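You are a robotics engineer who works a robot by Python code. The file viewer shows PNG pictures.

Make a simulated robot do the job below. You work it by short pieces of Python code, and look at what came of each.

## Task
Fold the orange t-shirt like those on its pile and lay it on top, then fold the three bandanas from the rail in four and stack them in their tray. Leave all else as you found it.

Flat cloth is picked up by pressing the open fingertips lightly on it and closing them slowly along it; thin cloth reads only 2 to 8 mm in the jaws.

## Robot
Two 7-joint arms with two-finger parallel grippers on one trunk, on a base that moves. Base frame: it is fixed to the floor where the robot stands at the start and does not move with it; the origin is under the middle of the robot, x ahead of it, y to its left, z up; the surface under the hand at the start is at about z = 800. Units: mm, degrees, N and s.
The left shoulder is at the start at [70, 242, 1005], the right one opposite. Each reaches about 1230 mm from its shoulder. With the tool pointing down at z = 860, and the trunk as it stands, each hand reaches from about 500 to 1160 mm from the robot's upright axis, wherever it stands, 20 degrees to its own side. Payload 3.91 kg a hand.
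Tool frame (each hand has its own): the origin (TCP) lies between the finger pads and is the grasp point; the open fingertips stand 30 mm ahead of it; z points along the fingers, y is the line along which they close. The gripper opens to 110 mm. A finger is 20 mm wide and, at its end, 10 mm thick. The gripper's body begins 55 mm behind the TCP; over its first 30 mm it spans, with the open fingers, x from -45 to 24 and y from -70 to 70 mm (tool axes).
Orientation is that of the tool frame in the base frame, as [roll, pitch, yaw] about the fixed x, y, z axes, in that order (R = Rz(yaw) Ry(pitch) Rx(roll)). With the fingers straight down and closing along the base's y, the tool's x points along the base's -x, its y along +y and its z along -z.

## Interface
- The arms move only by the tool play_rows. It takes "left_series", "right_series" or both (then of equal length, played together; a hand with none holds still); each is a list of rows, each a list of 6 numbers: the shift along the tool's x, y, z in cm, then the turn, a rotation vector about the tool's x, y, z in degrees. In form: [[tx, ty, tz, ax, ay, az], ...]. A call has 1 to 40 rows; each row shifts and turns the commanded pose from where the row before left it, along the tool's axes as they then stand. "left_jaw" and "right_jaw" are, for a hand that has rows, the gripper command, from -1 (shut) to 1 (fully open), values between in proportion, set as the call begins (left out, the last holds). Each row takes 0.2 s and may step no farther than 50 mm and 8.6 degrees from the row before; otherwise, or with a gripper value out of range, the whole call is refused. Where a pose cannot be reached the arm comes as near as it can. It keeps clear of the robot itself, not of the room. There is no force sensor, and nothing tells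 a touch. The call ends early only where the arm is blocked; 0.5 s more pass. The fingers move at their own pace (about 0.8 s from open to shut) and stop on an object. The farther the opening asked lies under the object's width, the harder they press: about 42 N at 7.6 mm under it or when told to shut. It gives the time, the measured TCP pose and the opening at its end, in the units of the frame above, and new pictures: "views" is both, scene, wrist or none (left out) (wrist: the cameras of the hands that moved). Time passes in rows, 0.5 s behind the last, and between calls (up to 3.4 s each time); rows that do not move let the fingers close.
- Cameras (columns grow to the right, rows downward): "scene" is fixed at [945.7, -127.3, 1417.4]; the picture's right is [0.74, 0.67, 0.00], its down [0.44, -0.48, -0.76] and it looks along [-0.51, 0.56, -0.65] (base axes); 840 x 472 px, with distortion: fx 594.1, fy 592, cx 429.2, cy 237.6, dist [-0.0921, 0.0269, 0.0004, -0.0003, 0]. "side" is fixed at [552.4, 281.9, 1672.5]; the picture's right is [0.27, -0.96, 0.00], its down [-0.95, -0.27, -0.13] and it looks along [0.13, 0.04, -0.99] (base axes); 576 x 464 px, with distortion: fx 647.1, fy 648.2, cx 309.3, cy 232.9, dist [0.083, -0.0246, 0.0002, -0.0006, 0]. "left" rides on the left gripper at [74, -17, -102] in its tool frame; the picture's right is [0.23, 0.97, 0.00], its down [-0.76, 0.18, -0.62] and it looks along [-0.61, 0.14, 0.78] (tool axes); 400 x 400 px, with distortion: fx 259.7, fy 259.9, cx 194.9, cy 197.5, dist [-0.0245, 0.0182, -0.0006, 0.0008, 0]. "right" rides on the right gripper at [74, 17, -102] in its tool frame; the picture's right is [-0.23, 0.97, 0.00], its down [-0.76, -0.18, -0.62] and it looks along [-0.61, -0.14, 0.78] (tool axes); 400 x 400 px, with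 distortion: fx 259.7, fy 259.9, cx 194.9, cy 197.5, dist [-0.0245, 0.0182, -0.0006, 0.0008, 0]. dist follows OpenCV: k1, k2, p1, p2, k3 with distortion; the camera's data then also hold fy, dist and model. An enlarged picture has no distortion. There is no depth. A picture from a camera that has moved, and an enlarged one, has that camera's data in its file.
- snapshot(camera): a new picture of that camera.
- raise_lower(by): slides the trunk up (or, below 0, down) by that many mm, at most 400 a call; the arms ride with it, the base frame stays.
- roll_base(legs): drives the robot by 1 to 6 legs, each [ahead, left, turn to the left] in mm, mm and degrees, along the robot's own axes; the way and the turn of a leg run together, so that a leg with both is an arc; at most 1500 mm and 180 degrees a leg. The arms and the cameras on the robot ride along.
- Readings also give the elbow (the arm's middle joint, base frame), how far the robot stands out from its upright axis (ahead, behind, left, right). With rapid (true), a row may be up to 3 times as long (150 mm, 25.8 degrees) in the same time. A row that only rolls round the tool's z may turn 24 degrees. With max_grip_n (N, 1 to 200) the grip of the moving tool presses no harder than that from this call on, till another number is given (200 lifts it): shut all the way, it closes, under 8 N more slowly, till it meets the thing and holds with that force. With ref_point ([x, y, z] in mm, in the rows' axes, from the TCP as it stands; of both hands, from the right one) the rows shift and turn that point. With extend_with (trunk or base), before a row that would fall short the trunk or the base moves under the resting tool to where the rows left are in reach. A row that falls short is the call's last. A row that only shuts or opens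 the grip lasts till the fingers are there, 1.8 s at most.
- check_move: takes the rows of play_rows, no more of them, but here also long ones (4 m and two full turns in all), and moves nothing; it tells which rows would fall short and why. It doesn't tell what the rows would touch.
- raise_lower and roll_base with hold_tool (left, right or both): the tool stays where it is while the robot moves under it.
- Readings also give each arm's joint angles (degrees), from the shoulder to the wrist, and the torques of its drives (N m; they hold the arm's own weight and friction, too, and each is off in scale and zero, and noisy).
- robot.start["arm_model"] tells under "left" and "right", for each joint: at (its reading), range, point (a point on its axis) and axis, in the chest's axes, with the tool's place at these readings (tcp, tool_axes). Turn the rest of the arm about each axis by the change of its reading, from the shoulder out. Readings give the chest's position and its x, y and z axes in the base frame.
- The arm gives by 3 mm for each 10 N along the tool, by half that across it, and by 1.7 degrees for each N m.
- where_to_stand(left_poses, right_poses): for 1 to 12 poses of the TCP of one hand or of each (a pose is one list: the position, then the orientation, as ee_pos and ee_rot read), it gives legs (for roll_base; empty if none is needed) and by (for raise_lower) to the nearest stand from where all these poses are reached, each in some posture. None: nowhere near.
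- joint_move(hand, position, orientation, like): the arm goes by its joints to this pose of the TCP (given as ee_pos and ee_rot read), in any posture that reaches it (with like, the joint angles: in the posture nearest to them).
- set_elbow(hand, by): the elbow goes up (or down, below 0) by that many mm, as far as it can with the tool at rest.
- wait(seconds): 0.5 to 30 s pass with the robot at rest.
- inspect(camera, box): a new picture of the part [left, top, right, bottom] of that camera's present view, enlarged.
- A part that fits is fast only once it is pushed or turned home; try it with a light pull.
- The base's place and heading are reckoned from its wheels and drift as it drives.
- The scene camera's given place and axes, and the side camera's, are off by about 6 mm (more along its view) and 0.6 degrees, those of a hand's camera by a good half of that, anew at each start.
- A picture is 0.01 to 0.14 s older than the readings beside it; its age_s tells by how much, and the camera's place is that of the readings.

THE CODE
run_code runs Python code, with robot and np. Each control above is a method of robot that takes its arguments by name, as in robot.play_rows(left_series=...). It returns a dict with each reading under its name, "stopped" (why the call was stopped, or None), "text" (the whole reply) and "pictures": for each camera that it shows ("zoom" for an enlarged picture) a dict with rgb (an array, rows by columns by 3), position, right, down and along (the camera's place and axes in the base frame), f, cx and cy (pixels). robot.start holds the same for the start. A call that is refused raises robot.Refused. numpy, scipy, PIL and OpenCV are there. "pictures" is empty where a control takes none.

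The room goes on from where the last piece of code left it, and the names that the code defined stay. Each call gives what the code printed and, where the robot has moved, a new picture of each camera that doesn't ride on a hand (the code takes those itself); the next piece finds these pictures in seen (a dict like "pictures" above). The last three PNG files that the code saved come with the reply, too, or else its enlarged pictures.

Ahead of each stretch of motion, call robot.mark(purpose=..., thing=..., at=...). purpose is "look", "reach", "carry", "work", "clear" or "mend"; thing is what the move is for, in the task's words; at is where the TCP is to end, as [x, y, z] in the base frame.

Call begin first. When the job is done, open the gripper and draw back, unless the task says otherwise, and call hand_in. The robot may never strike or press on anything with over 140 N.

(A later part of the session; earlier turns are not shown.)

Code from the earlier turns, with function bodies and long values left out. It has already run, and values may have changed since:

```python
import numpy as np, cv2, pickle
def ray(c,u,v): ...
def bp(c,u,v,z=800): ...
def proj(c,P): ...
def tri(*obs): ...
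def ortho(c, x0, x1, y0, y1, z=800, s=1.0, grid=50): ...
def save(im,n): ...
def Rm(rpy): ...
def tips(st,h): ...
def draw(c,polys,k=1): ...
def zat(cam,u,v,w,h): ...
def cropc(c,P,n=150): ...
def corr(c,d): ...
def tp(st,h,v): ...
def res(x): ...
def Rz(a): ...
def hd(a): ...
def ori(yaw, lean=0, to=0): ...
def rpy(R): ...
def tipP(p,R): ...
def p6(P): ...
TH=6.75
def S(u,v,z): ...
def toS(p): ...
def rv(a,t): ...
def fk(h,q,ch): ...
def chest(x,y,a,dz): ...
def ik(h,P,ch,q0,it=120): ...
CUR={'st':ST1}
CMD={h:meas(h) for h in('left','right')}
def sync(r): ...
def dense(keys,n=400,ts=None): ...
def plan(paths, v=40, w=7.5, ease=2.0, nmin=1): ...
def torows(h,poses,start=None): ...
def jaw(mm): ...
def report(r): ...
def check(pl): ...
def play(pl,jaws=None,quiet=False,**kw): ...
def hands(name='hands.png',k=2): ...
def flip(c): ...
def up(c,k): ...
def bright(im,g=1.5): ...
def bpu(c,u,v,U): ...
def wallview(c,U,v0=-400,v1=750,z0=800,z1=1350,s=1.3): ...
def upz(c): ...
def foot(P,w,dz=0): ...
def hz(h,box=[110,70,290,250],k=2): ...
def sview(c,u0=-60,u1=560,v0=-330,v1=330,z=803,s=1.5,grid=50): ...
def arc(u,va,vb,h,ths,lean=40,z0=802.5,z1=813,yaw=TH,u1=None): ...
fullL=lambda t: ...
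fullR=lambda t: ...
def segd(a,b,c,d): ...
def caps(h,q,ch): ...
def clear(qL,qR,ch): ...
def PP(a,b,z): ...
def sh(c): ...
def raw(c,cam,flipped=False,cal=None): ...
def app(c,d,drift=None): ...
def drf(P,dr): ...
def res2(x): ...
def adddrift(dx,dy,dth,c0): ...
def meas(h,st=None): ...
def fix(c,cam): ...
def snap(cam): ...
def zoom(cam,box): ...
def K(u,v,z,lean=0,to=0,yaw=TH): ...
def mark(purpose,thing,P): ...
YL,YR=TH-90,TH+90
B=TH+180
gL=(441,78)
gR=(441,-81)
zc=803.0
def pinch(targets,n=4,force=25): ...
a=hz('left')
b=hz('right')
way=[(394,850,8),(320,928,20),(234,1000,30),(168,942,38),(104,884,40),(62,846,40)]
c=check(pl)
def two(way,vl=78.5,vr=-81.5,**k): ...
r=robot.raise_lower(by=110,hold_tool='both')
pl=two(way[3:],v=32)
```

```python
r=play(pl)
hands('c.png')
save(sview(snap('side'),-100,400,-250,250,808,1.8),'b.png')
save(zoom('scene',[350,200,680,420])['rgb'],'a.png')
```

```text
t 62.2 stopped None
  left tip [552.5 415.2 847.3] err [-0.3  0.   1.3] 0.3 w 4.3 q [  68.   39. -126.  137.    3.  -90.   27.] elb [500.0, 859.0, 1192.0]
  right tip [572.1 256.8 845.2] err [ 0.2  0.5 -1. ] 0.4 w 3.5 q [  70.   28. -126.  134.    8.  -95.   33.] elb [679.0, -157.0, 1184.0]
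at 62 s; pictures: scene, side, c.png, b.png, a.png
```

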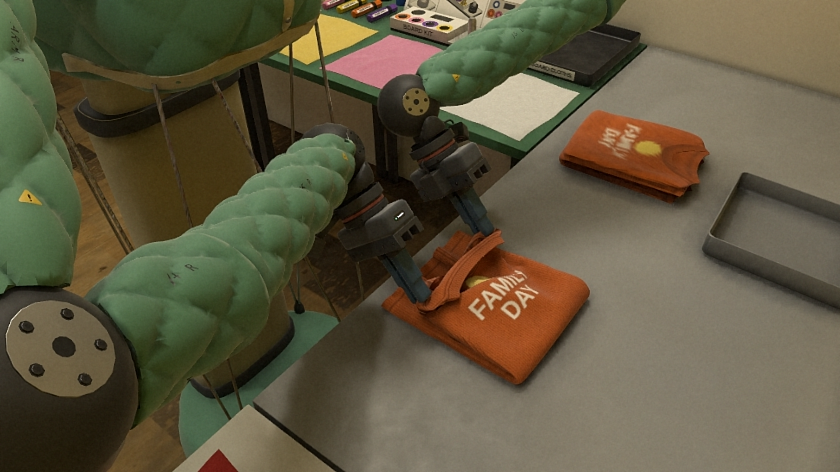

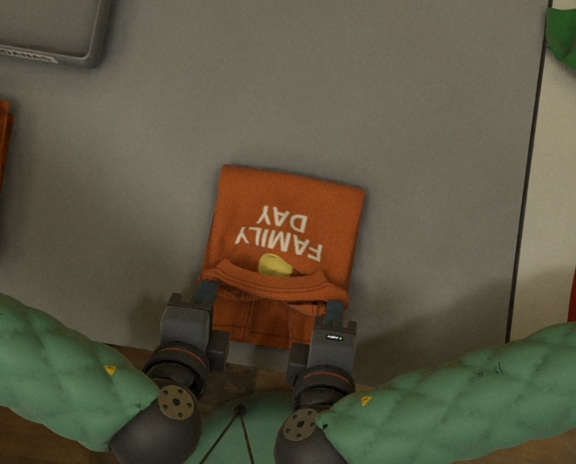

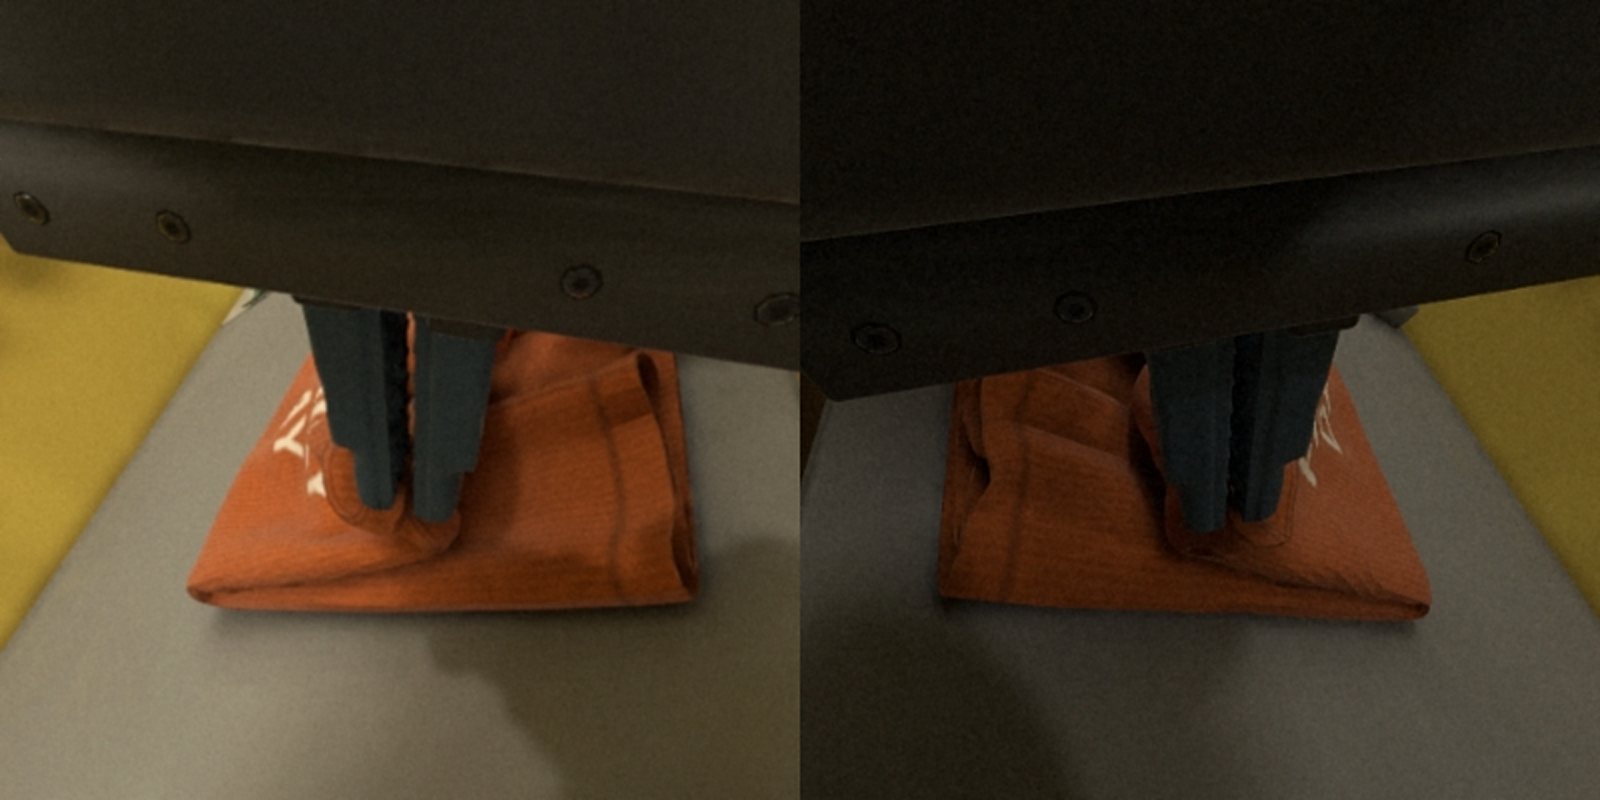

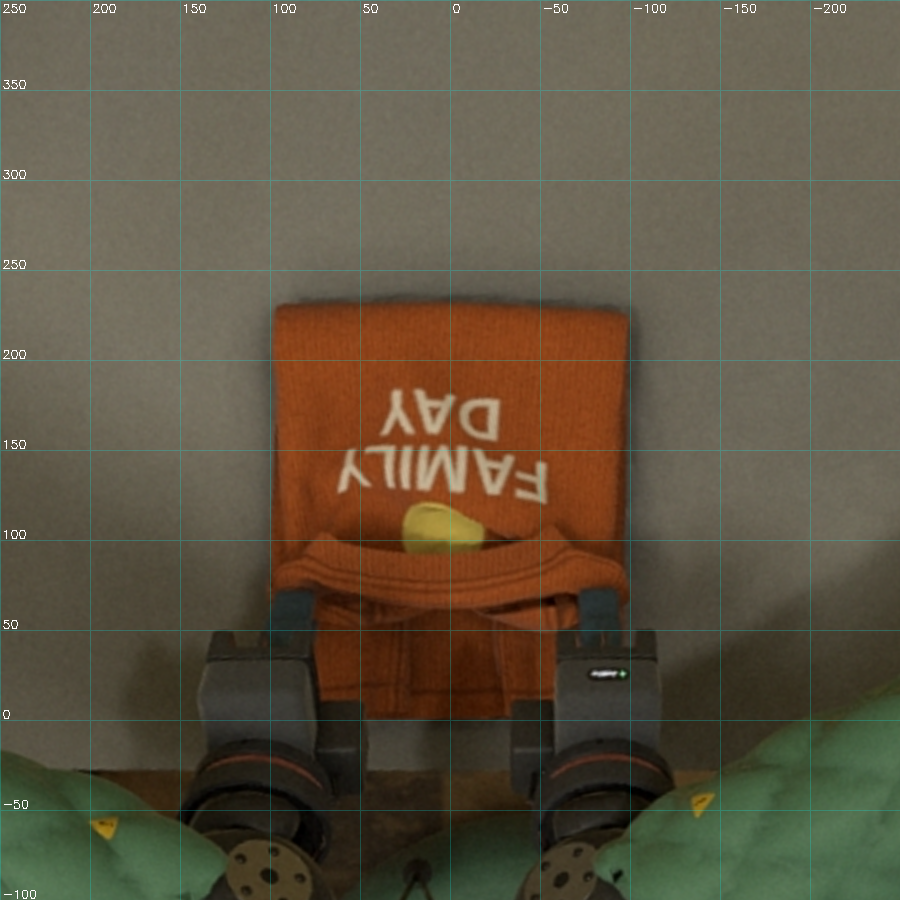

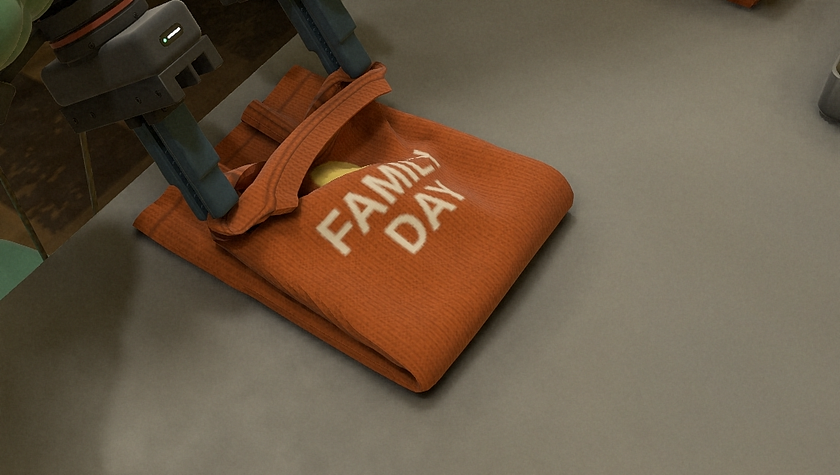

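```python
pl=two([(38,824,40)],v=20,ease=1)
r=play(pl)
pl=two([(40,831,40),(5,829,40),(-25,830,36),(-25,875,20)],v=22)
c=check(pl)
if 'every row' in c['text']:
    mark('clear','orange t-shirt: shoulders',K(-25,78,875,20,B,YL))
    r=play(pl,{'left':22,'right':22})
hands('c.png')
save(sview(snap('side'),-100,400,-250,250,812,1.8),'b.png')
save(zoom('scene',[340,200,640,400])['rgb'],'a.png')
```

```text
t 63.3 stopped None
  left tip [529.1 412.7 824.8] err [0.1 0.3 0.8] 0.3 w 4.3 q [  65.   38. -127.  136.   -0.  -92.   28.] elb [493.0, 853.0, 1168.0]
  right tip [549.  254.4 823.9] err [ 0.9  0.8 -0.3] 0.5 w 3.5 q [  67.   27. -128.  133.    6.  -96.   34.] elb [672.0, -149.0, 1162.0]
8 rows: every row is in reach
t 65.5 stopped None
  left tip [466.5 405.1 876. ] err [-0.   0.3  1. ] 0.3 w 22.2 q [  66.   42. -118.  144.   24.  -89.   22.] elb [474.0, 880.0, 1184.0]
  right tip [485.7 247.5 874.1] err [ 0.1  1.5 -1. ] 0.4 w 21.8 q [  69.   30. -120.  141.   28.  -92.   30.] elb [673.0, -172.0, 1182.0]
at 66 s; pictures: scene, side, c.png, b.png, a.png
```

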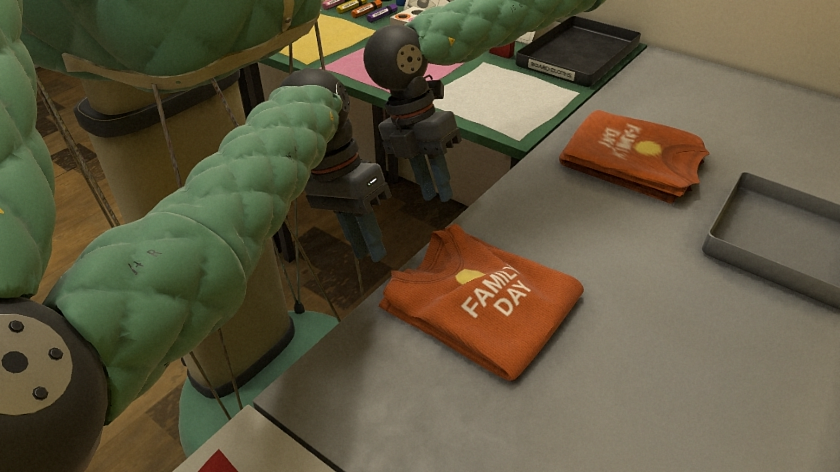

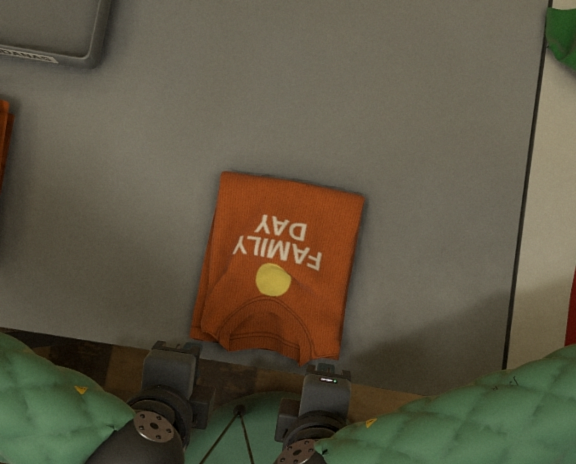

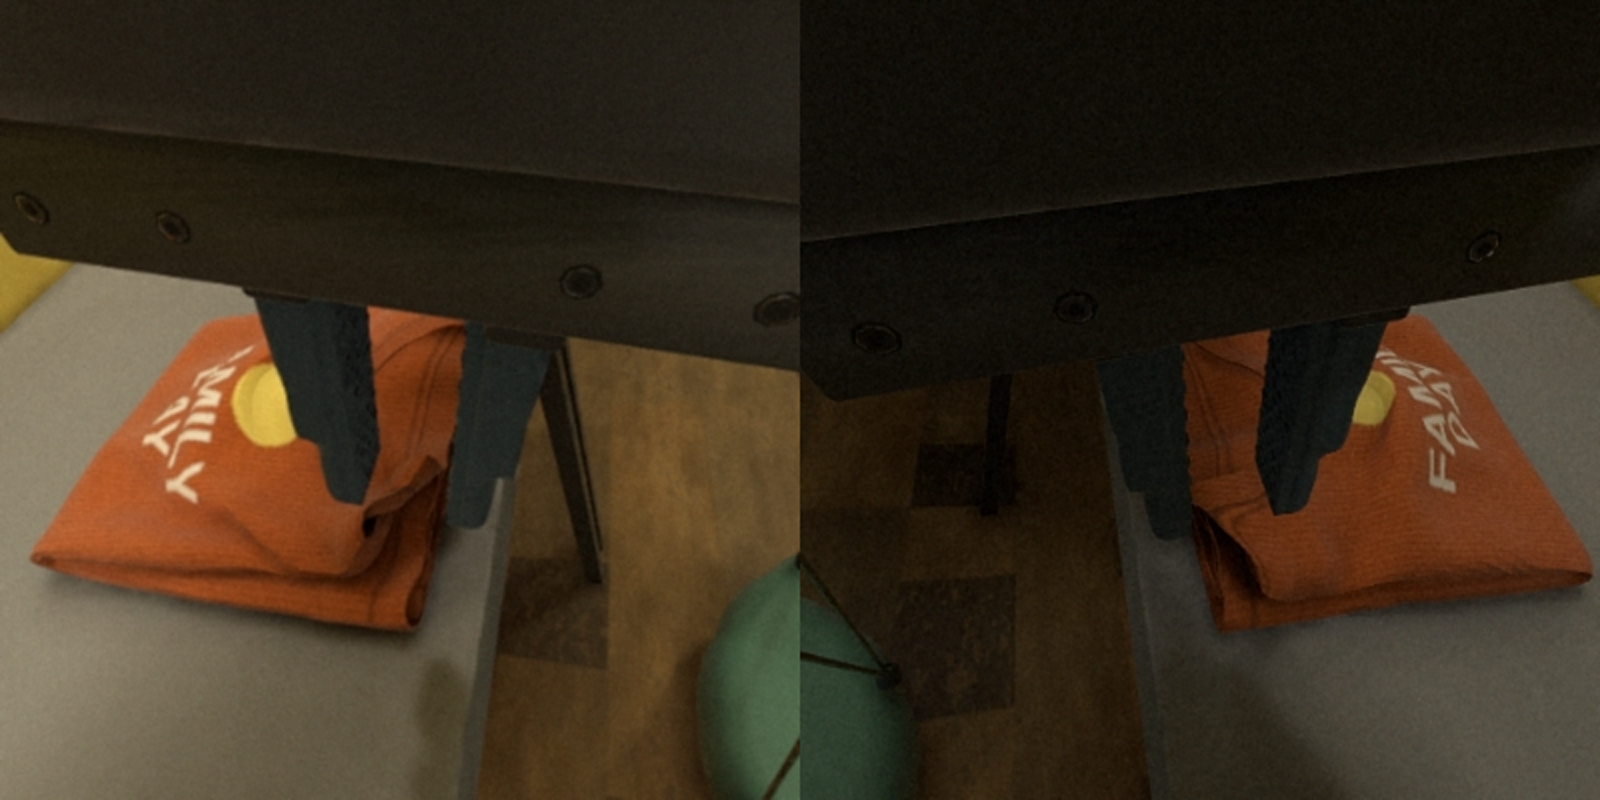

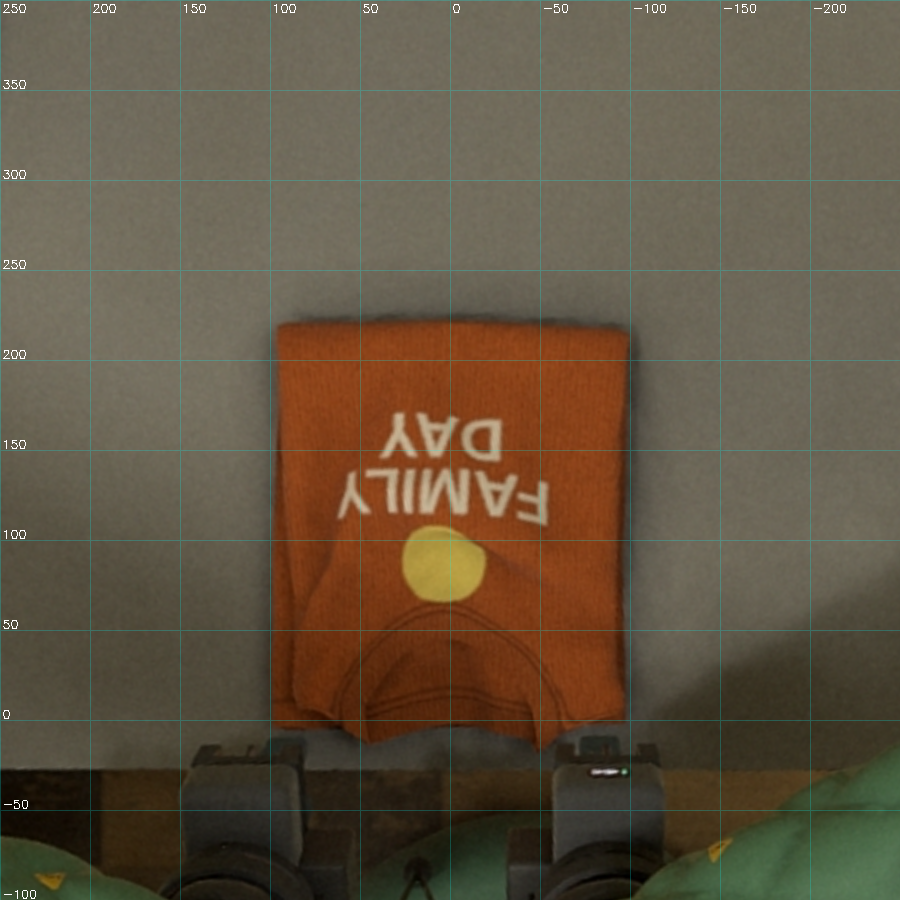

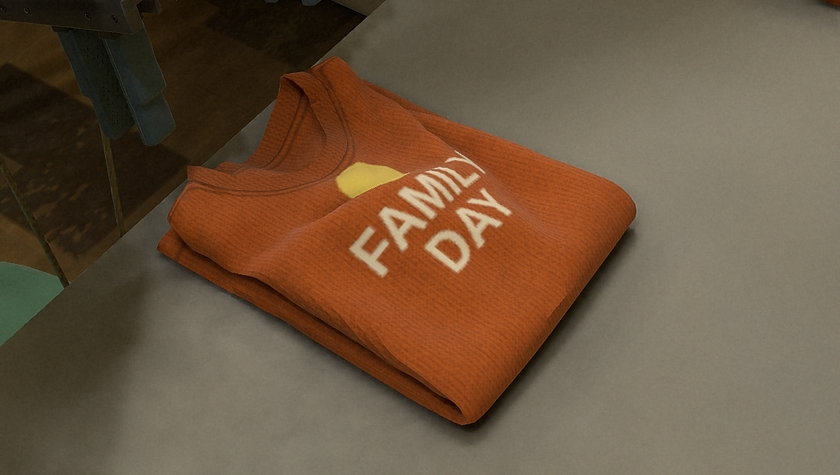

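```python
sdz=zoom('side',[180,160,390,380]);scz=zoom('scene',[340,200,640,400])
print('sun height',tri((snap('side'),273,279),(scz,370,182)))
OPEN=42
gL=(199,76);gR=(197,-79)
pl=plan({'left':[K(110,77,878,8,B,YL),K(185,76,858,2,B,YL),K(*gL,836,0,B,YL)],'right':[K(110,-80,878,8,B,YR),K(183,-79,858,2,B,YR),K(*gR,836,0,B,YR)]})
c=check(pl)
if 'every row' in c['text']:
    mark('reach','orange t-shirt: both corners of the half fold',K(*gL,809,0,B,YL))
    r=play(pl,{'left':OPEN,'right':OPEN})
    a=hz('left');b=hz('right')
    save(bright(np.hstack([draw(a,foot(K(*gL,811,0,B,YL),OPEN)),draw(b,foot(K(*gR,811,0,B,YR),OPEN))]),1.3),'a.png')
```

```text
sun height (array([585.4, 341.2, 833.1]), [1.3, 1.3])
9 rows: every row is in reach
t 67.8 stopped None
  left tip [689.4 429.1 836.9] err [0.3 0.3 0.9] 0.2 w 42.1 q [  75.   40. -108.  115.   66.  -70.   -9.] elb [517.0, 866.0, 1248.0]
  right tip [706.1 274.5 836.1] err [ 0.4 -0.2  0.1] 0.4 w 41.7 q [  76.   32. -111.  113.   66.  -69.   -3.] elb [689.0, -188.0, 1250.0]
at 68 s; pictures: scene, side, a.png
```

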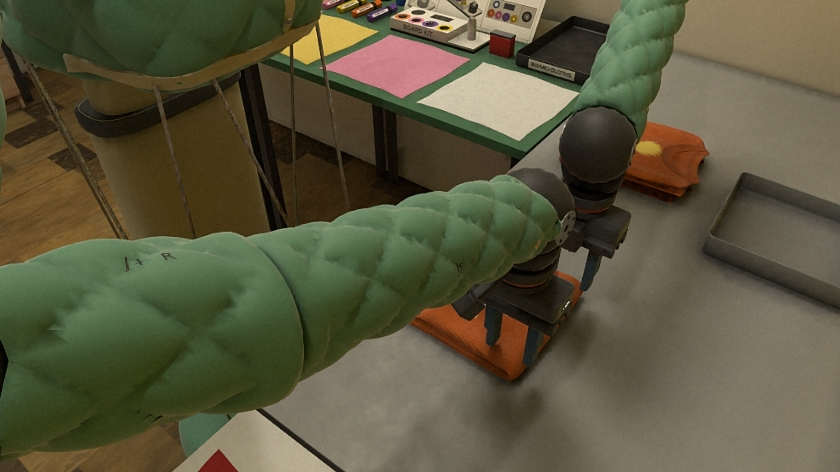

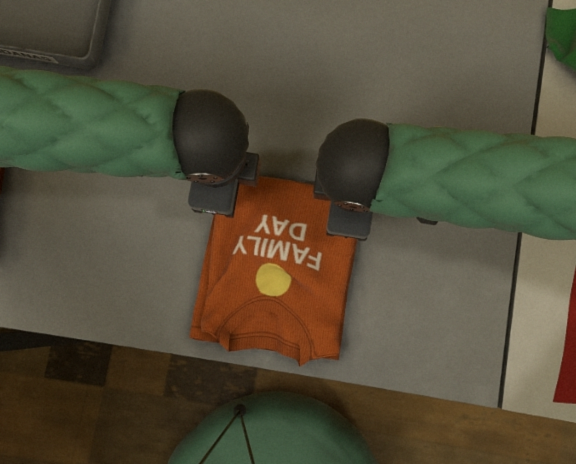

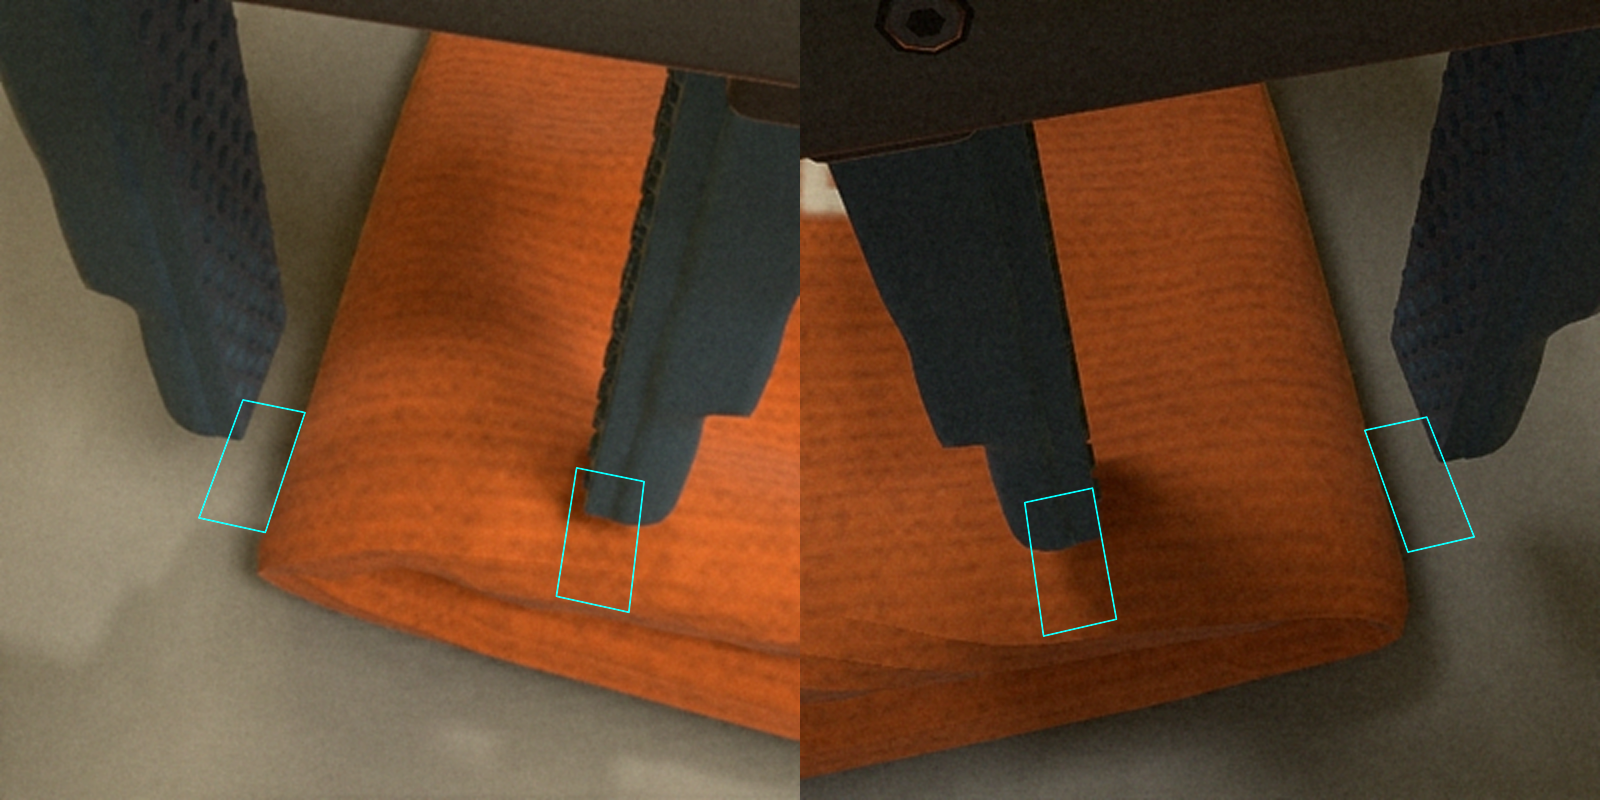

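```python
gL=(200,74);gR=(198,-79);zc=807.5
r=play(plan({'left':[K(*gL,zc,0,B,YL)],'right':[K(*gR,zc,0,B,YR)]},v=10,ease=1.5))
a=hz('left');b=hz('right');save(bright(np.hstack([a['rgb'],b['rgb']]),1.4),'a.png')
save(zoom('scene',[460,320,600,399])['rgb'],'b.png')
```

```text
t 69.1 stopped None
  left tip [690.5 427.2 808.9] err [0.1 0.3 1.4] 0.2 w 42.1 q [  73.   39. -110.  112.   64.  -68.   -9.] elb [520.0, 858.0, 1236.0]
  right tip [707.7 275.5 808.9] err [1.  0.7 1.4] 0.3 w 41.7 q [  74.   32. -111.  110.   65.  -68.   -4.] elb [687.0, -182.0, 1234.0]
at 70 s; pictures: scene, side, a.png, b.png
```

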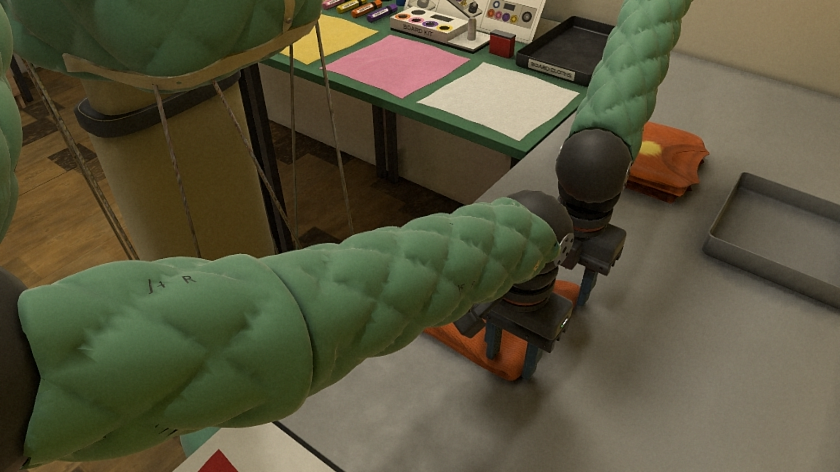

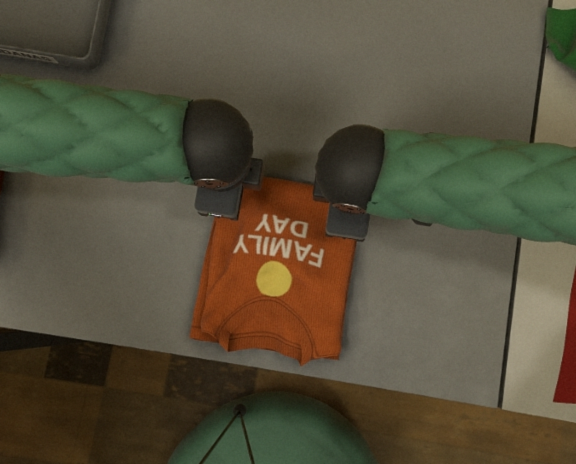

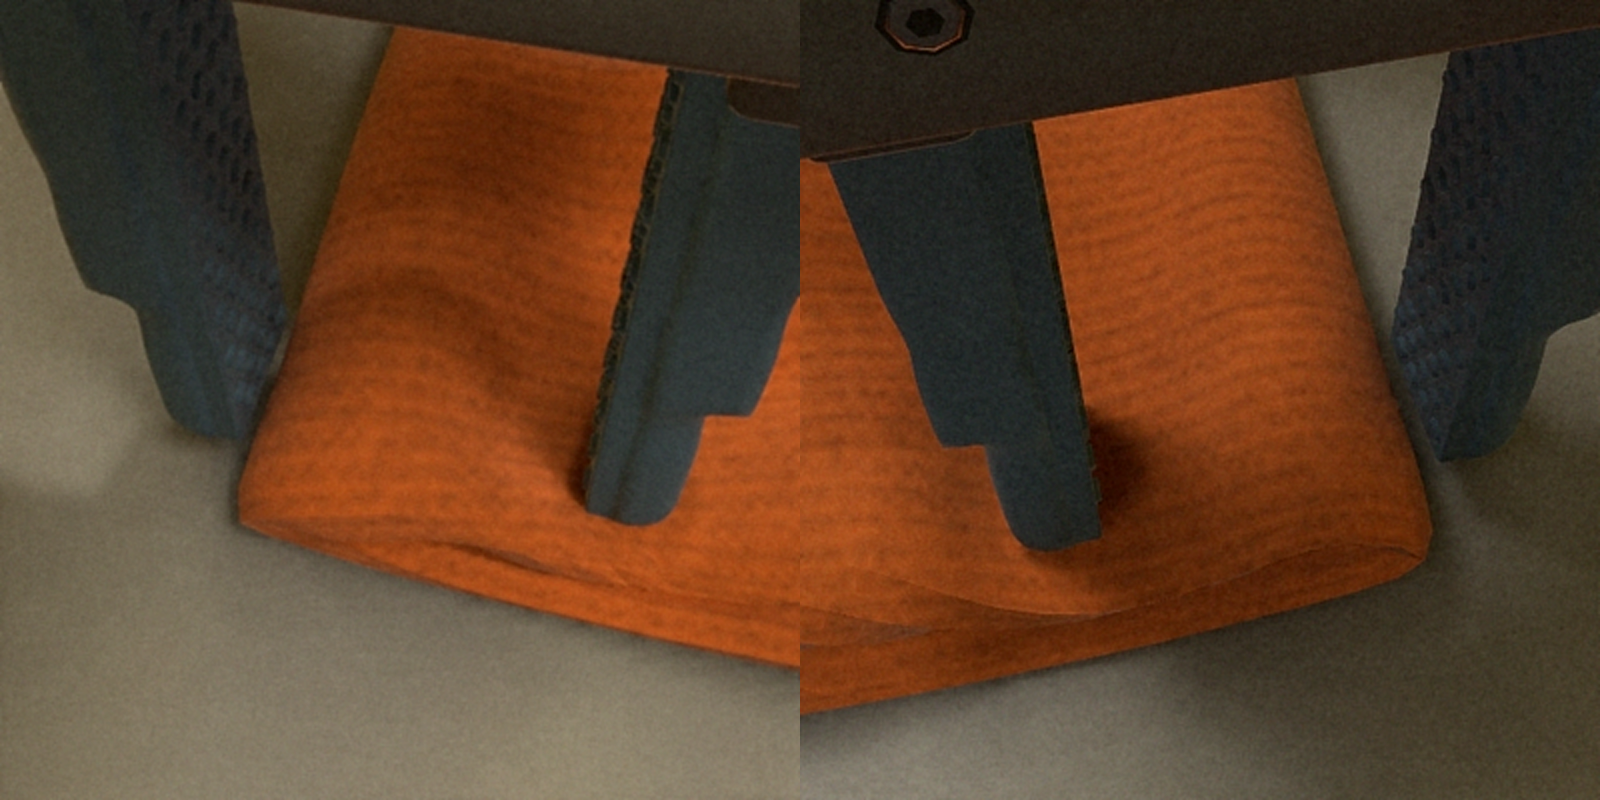

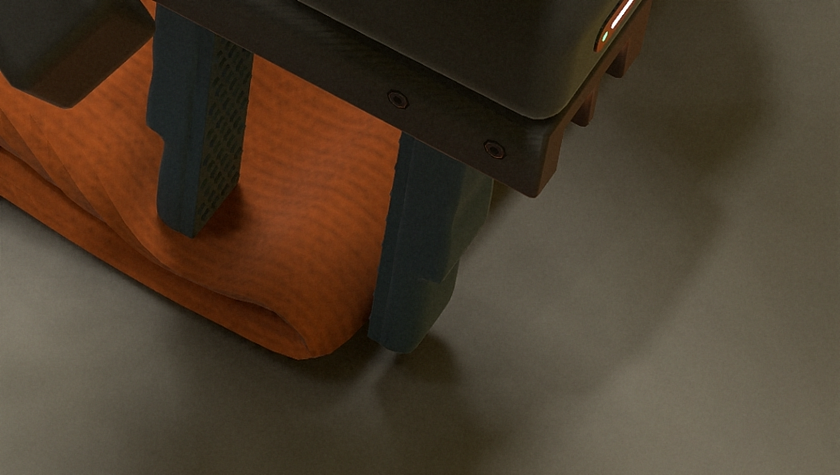

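```python
r=pinch({'left':K(gL[0]-15,gL[1],zc,0,B,YL),'right':K(gR[0]-15,gR[1],zc,0,B,YR)},force=35)
a=hz('left');b=hz('right');save(bright(np.hstack([a['rgb'],b['rgb']]),1.4),'a.png')
save(zoom('scene',[440,310,580,389])['rgb'],'b.png')
```

```text
t 71.1 stopped None
  left tip [675.3 425.4 809.3] err [-0.3  0.3  1.8] 0.1 w 25.0 q [  73.   39. -110.  114.   63.  -69.   -8.] elb [516.0, 861.0, 1233.0]
  right tip [692.5 273.9 809.2] err [0.7 0.8 1.7] 0.5 w 23.0 q [  74.   32. -112.  112.   64.  -68.   -2.] elb [686.0, -184.0, 1235.0]
t 71.8 stopped None
  left tip [676.1 425.7 809.1] err [0.5 0.6 1.6] 0.2 w 7.8 q [  73.   40. -110.  114.   63.  -68.   -8.] elb [515.0, 862.0, 1233.0]
  right tip [692.8 274.3 809.2] err [1.  1.3 1.7] 0.5 w 7.4 q [  75.   32. -112.  112.   64.  -68.   -2.] elb [686.0, -183.0, 1235.0]
at 72 s; pictures: scene, side, a.png, b.png
```

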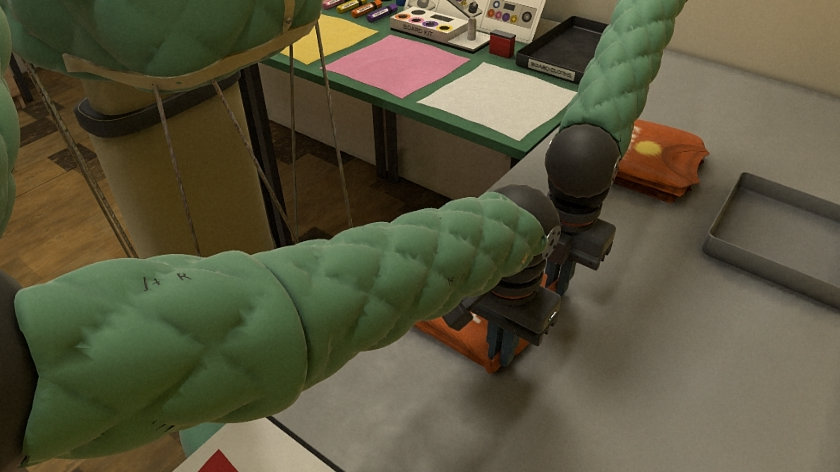

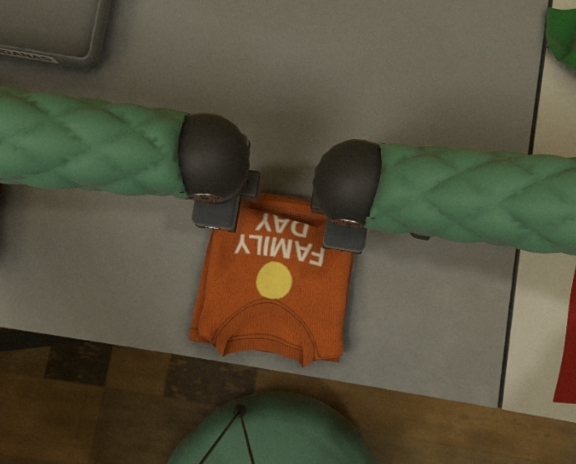

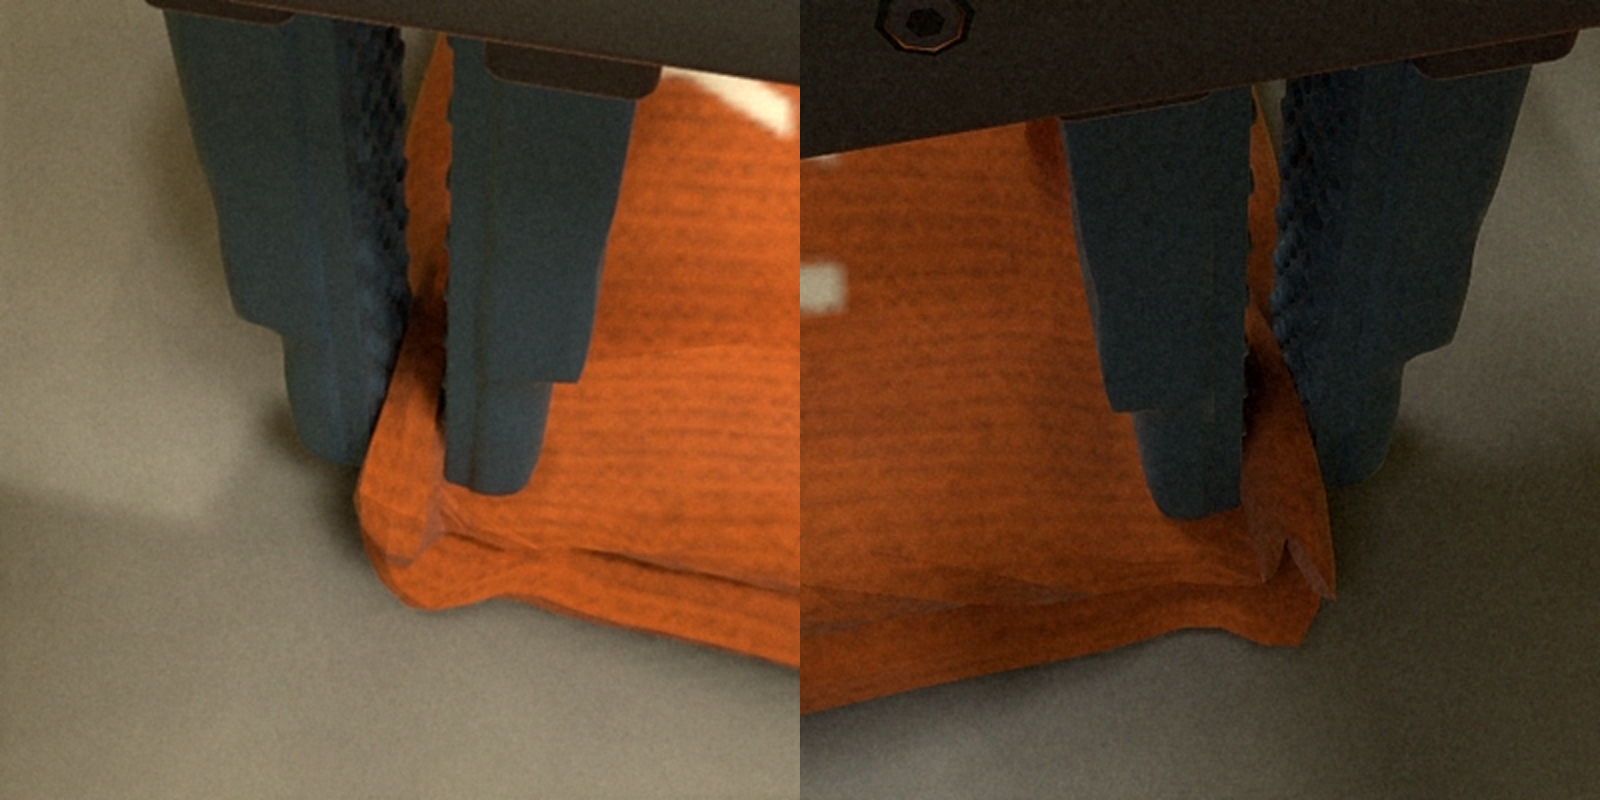

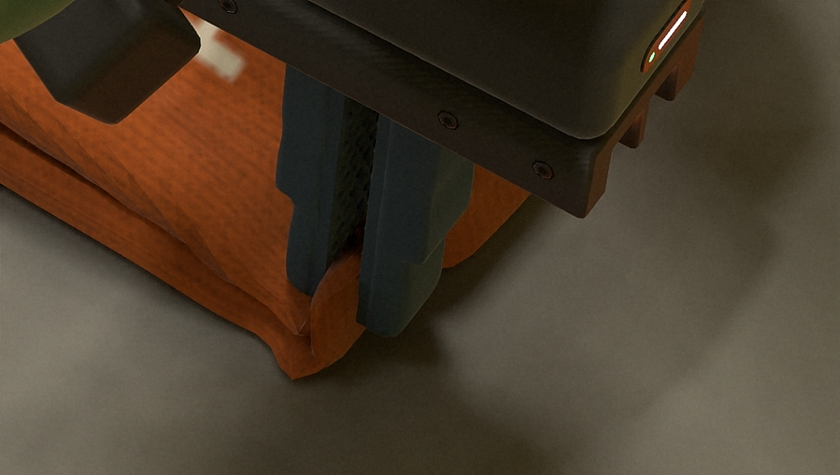

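```python
HW=76.5
def pair(c,z,phi,ll=0,lr=0,hw=None,dyl=0,dyr=0):
    hw=hw or HW;c=np.array([c[0],c[1],z])
    return tipP(c+hw*hd(phi),ori(phi-180+dyl,ll,phi-90)),tipP(c-hw*hd(phi),ori(phi+dyr,lr,phi-90))
def sim(seq,ch,qL,qR,n=4):
    for i,(PL,PR) in enumerate(seq):
        qL,e1,r1,p1=ik('left',PL,ch,qL,50);qR,e2,r2,p2=ik('right',PR,ch,qR,50)
        print('  ',qL.round(),round(e1),round(r1),p1[3].round(),qR.round(),round(e2),round(r2),p2[3].round(),'clear',round(clear(qL,qR,ch)))
    return qL,qR
st=CUR['st'];qL,qR=st['left_joint angles'],st['right_joint angles']
c0=S(185,-2.5,0);P0h=TH+90
seq1=[pair(S(160,0,0),960,P0h),pair(S(150,0,0),1090,P0h),pair(S(200,0,0),1115,P0h+45),pair(S(250,-10,0),1115,P0h+90),pair(S(260,-10,0),1115,P0h+110,8,-8)]
qL,qR=sim(seq1,chest(101,249,7,369),qL,qR)
for head in(50,62):
    print(head)
    cc=np.array([101,249,0])+Rz(head-7)@(S(260,-10,0)-[101,249,0]);print(cc)
    seq2=[pair(cc,1115,P0h+110+head-7,8,-8),pair(PP(125,0,0),1095,282.5,20,-10),pair(PP(60,0,0),1020,282.5,28,0),pair(PP(0,0,0),960,282.5,34,10),pair(PP(-60,0,0),905,282.5,40,20),pair(PP(-100,0,0),865,282.5,40,28)]
    sim(seq2,chest(101,249,head,369),qL,qR)
```

```text
[ 76.  44. -99. 125.  71. -81.  -7.] 0 0 [ 496.  892. 1270.] [  78.   36. -100.  122.   72.  -81.   -2.] 0 0 [ 677. -219. 1272.] clear 57
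   [ 88.  45. -96. 130.  84. -85.  -5.] 0 0 [ 501.  902. 1358.] [ 90.  37. -98. 127.  85. -84.   1.] 0 0 [ 685. -225. 1368.] clear 57
   [ 92.  42. -97. 130.  87. -85.  42.] 0 0 [ 520.  884. 1384.] [ 93.  33. -98. 114.  90. -84. -54.] 0 0 [ 702. -188. 1392.] clear 57
   [ 93.  34. -98. 124.  89. -83.  89.] 0 0 [ 570.  826. 1394.] [  92.   26.  -97.  102.   91.  -84. -105.] 0 0 [ 722. -128. 1389.] clear 52
   [ 89.  35. -94. 123.  84. -79. 109.] 0 0 [ 568.  831. 1366.] [  88.   26.  -92.  100.   93.  -81. -127.] 0 0 [ 722. -128. 1356.] clear 57
50
[513.7 772.7   0. ]
   [ 89.  35. -94. 123.  84. -79. 109.] 0 0 [  45.  993. 1362.] [  88.   26.  -92.  100.   92.  -81. -127.] 0 0 [ 812.  397. 1354.] clear 57
   [ 80.  18. -85.  95.  68. -77. 130.] 0 0 [ 193.  939. 1286.] [  82.   22.  -83.   74.   92.  -92. -171.] 0 10 [ 792.  425. 1305.] clear 5
   [ 63.  24. -76. 107.  49. -78. 131.] 0 0 [ 110.  927. 1149.] [  84.   22.  -96.   84.   86.  -81. -170.] 0 0 [ 790.  431. 1320.] clear 36
   [ 44.  27. -64. 114.  34. -77. 125.] 0 0 [  26.  871. 1030.] [  86.   18. -106.   90.   76.  -77. -156.] 0 0 [ 770.  461. 1324.] clear 50
   [ 26.  28. -54. 119.  22. -72. 116.] 0 0 [-65. 785. 943.] [  84.   12. -111.   94.   65.  -79. -143.] 0 0 [ 735.  501. 1304.] clear 56
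   [ 15.  27. -47. 121.  19. -71. 109.] 0 0 [-112.  719.  905.] [  81.    7. -115.   94.   57.  -84. -136.] 0 0 [ 701.  530. 1274.] clear 42
62
[395.8 847.    0. ]
   [ 89.  35. -94. 123.  84. -79. 109.] 0 0 [-108.  965. 1362.] [  88.   26.  -92.  100.   92.  -81. -127.] 0 0 [ 766.  541. 1354.] clear 57
   [ 81.   3. -87.  87.  70. -75. 125.] 0 0 [ 176.  894. 1291.] [  81.   40.  -83.   84.   93.  -90. -171.] 0 6 [ 833.  431. 1311.] clear 18
   [ 65.  11. -80.  99.  51. -75. 126.] 0 0 [  94.  889. 1157.] [  84.   38.  -95.   93.   84.  -81. -165.] 0 0 [ 827.  446. 1321.] clear 45
   [ 49.  16. -72. 107.  36. -75. 121.] 0 0 [  14.  837. 1036.] [  85.   34. -104.   99.   74.  -78. -152.] 0 0 [ 806.  482. 1321.] clear 57
   [ 33.  19. -63. 113.  25. -71. 113.] 0 0 [-70. 756. 946.] [  83.   27. -110.  101.   63.  -81. -139.] 0 0 [ 769.  530. 1301.] clear 57
   [ 24.  20. -58. 115.  21. -70. 107.] 0 0 [-113.  697.  907.] [  81.   21. -114.  101.   55.  -86. -131.] 0 0 [ 732.  566. 1276.] clear 49
at 72 s; pictures: none, as the robot has not moved
```

```python
def plan2(seq,**k): return plan({'left':[a for a,b in seq],'right':[b for a,b in seq]},**k)
pl=plan2([pair(S(180,-2.5,0),870,P0h),pair(S(155,-2,0),970,P0h),pair(S(140,0,0),1095,P0h)],v=32)
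c=check(pl)
if 'every row' in c['text']:
    mark('carry','orange t-shirt',PP(-100,-76,890))
    r=play(pl)
    hands('c.png')
    save(zoom('scene',[400,60,700,400])['rgb'],'a.png')
```

```text
12 rows: every row is in reach
t 75.3 stopped None
  left tip [ 631.2  423.2 1095.3] err [0.7 1.  0.3] 0.4 w 5.9 q [ 91.  46. -99. 133.  85. -84.  -3.] elb [496.0, 906.0, 1379.0]
  right tip [ 648.2  271.3 1094.5] err [-0.5  0.9 -0.5] 0.4 w 5.9 q [  93.   37. -100.  130.   86.  -82.    4.] elb [690.0, -221.0, 1390.0]
at 76 s; pictures: scene, side, c.png, a.png
```

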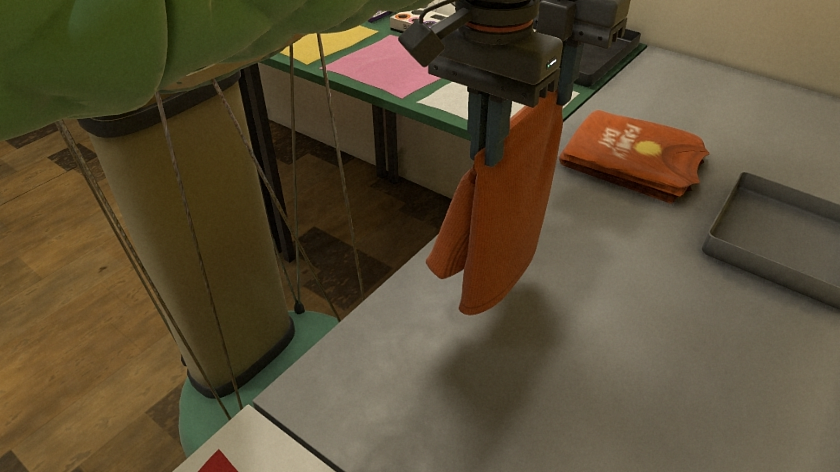

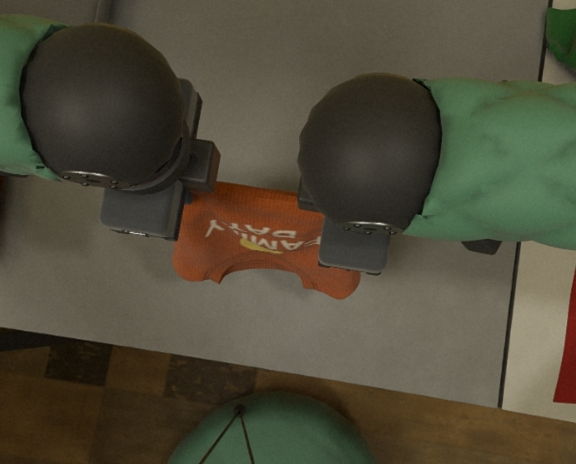

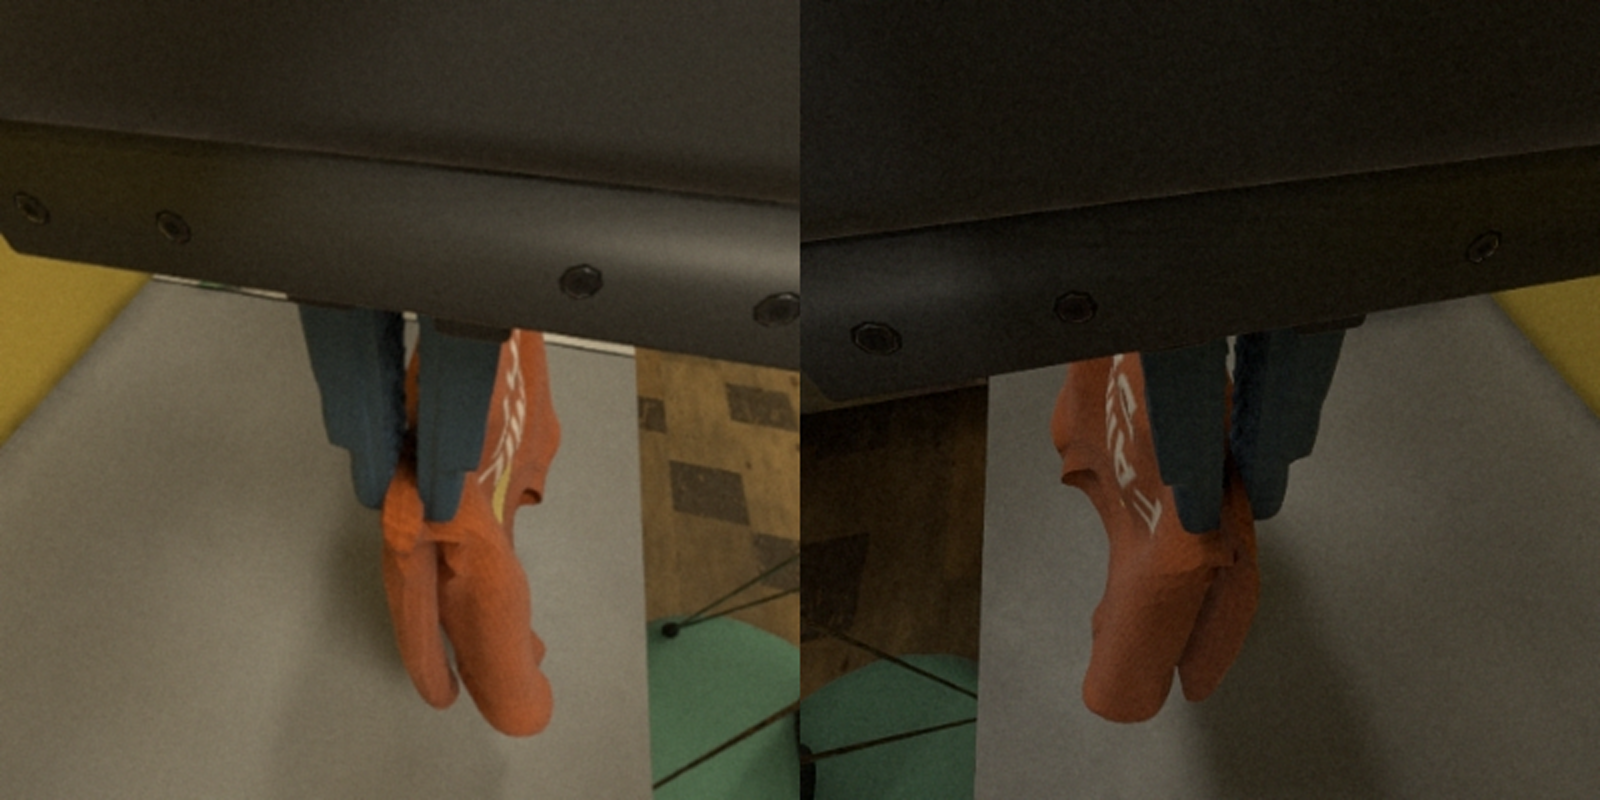

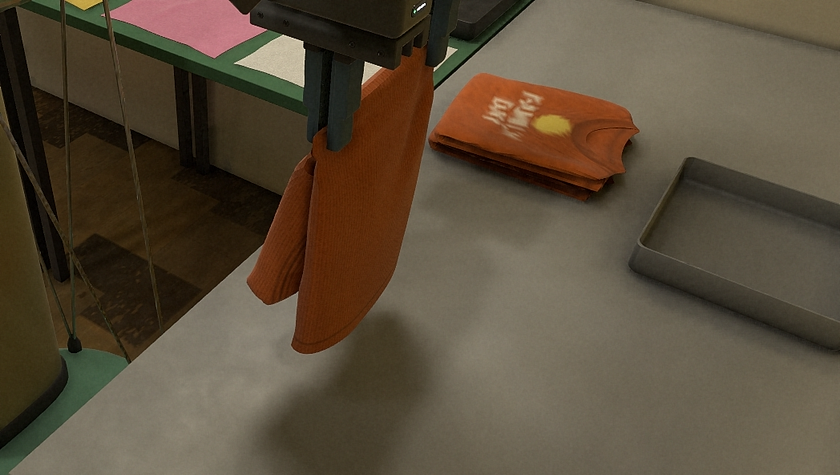

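```python
pl=plan2([pair(S(190,0,0),1112,P0h+35),pair(S(240,-8,0),1118,P0h+78),pair(S(260,-10,0),1118,P0h+110,8,-4)],v=32,w=7)
c=check(pl)
if 'every row' in c['text']:
    r=play(pl)
    print(r['stands out'],r['robot x, y, heading'])
    save(zoom('scene',[450,0,840,400])['rgb'],'a.png')
```

```text
18 rows: every row is in reach
t 80.2 stopped None
  left tip [ 691.8  316.9 1118.5] err [0.2 0.8 0.5] 0.3 w 5.9 q [ 90.  36. -93. 125.  85. -80. 110.] elb [565.0, 835.0, 1366.0]
  right tip [ 828.5  385.2 1118.8] err [-0.   0.2  0.8] 0.4 w 5.9 q [  92.   25.  -96.  102.   92.  -82. -124.] elb [727.0, -117.0, 1389.0]
[840.0, 270.0, 610.0, 510.0] [101.0, 248.8, 7.1]
at 80 s; pictures: scene, side, a.png
```

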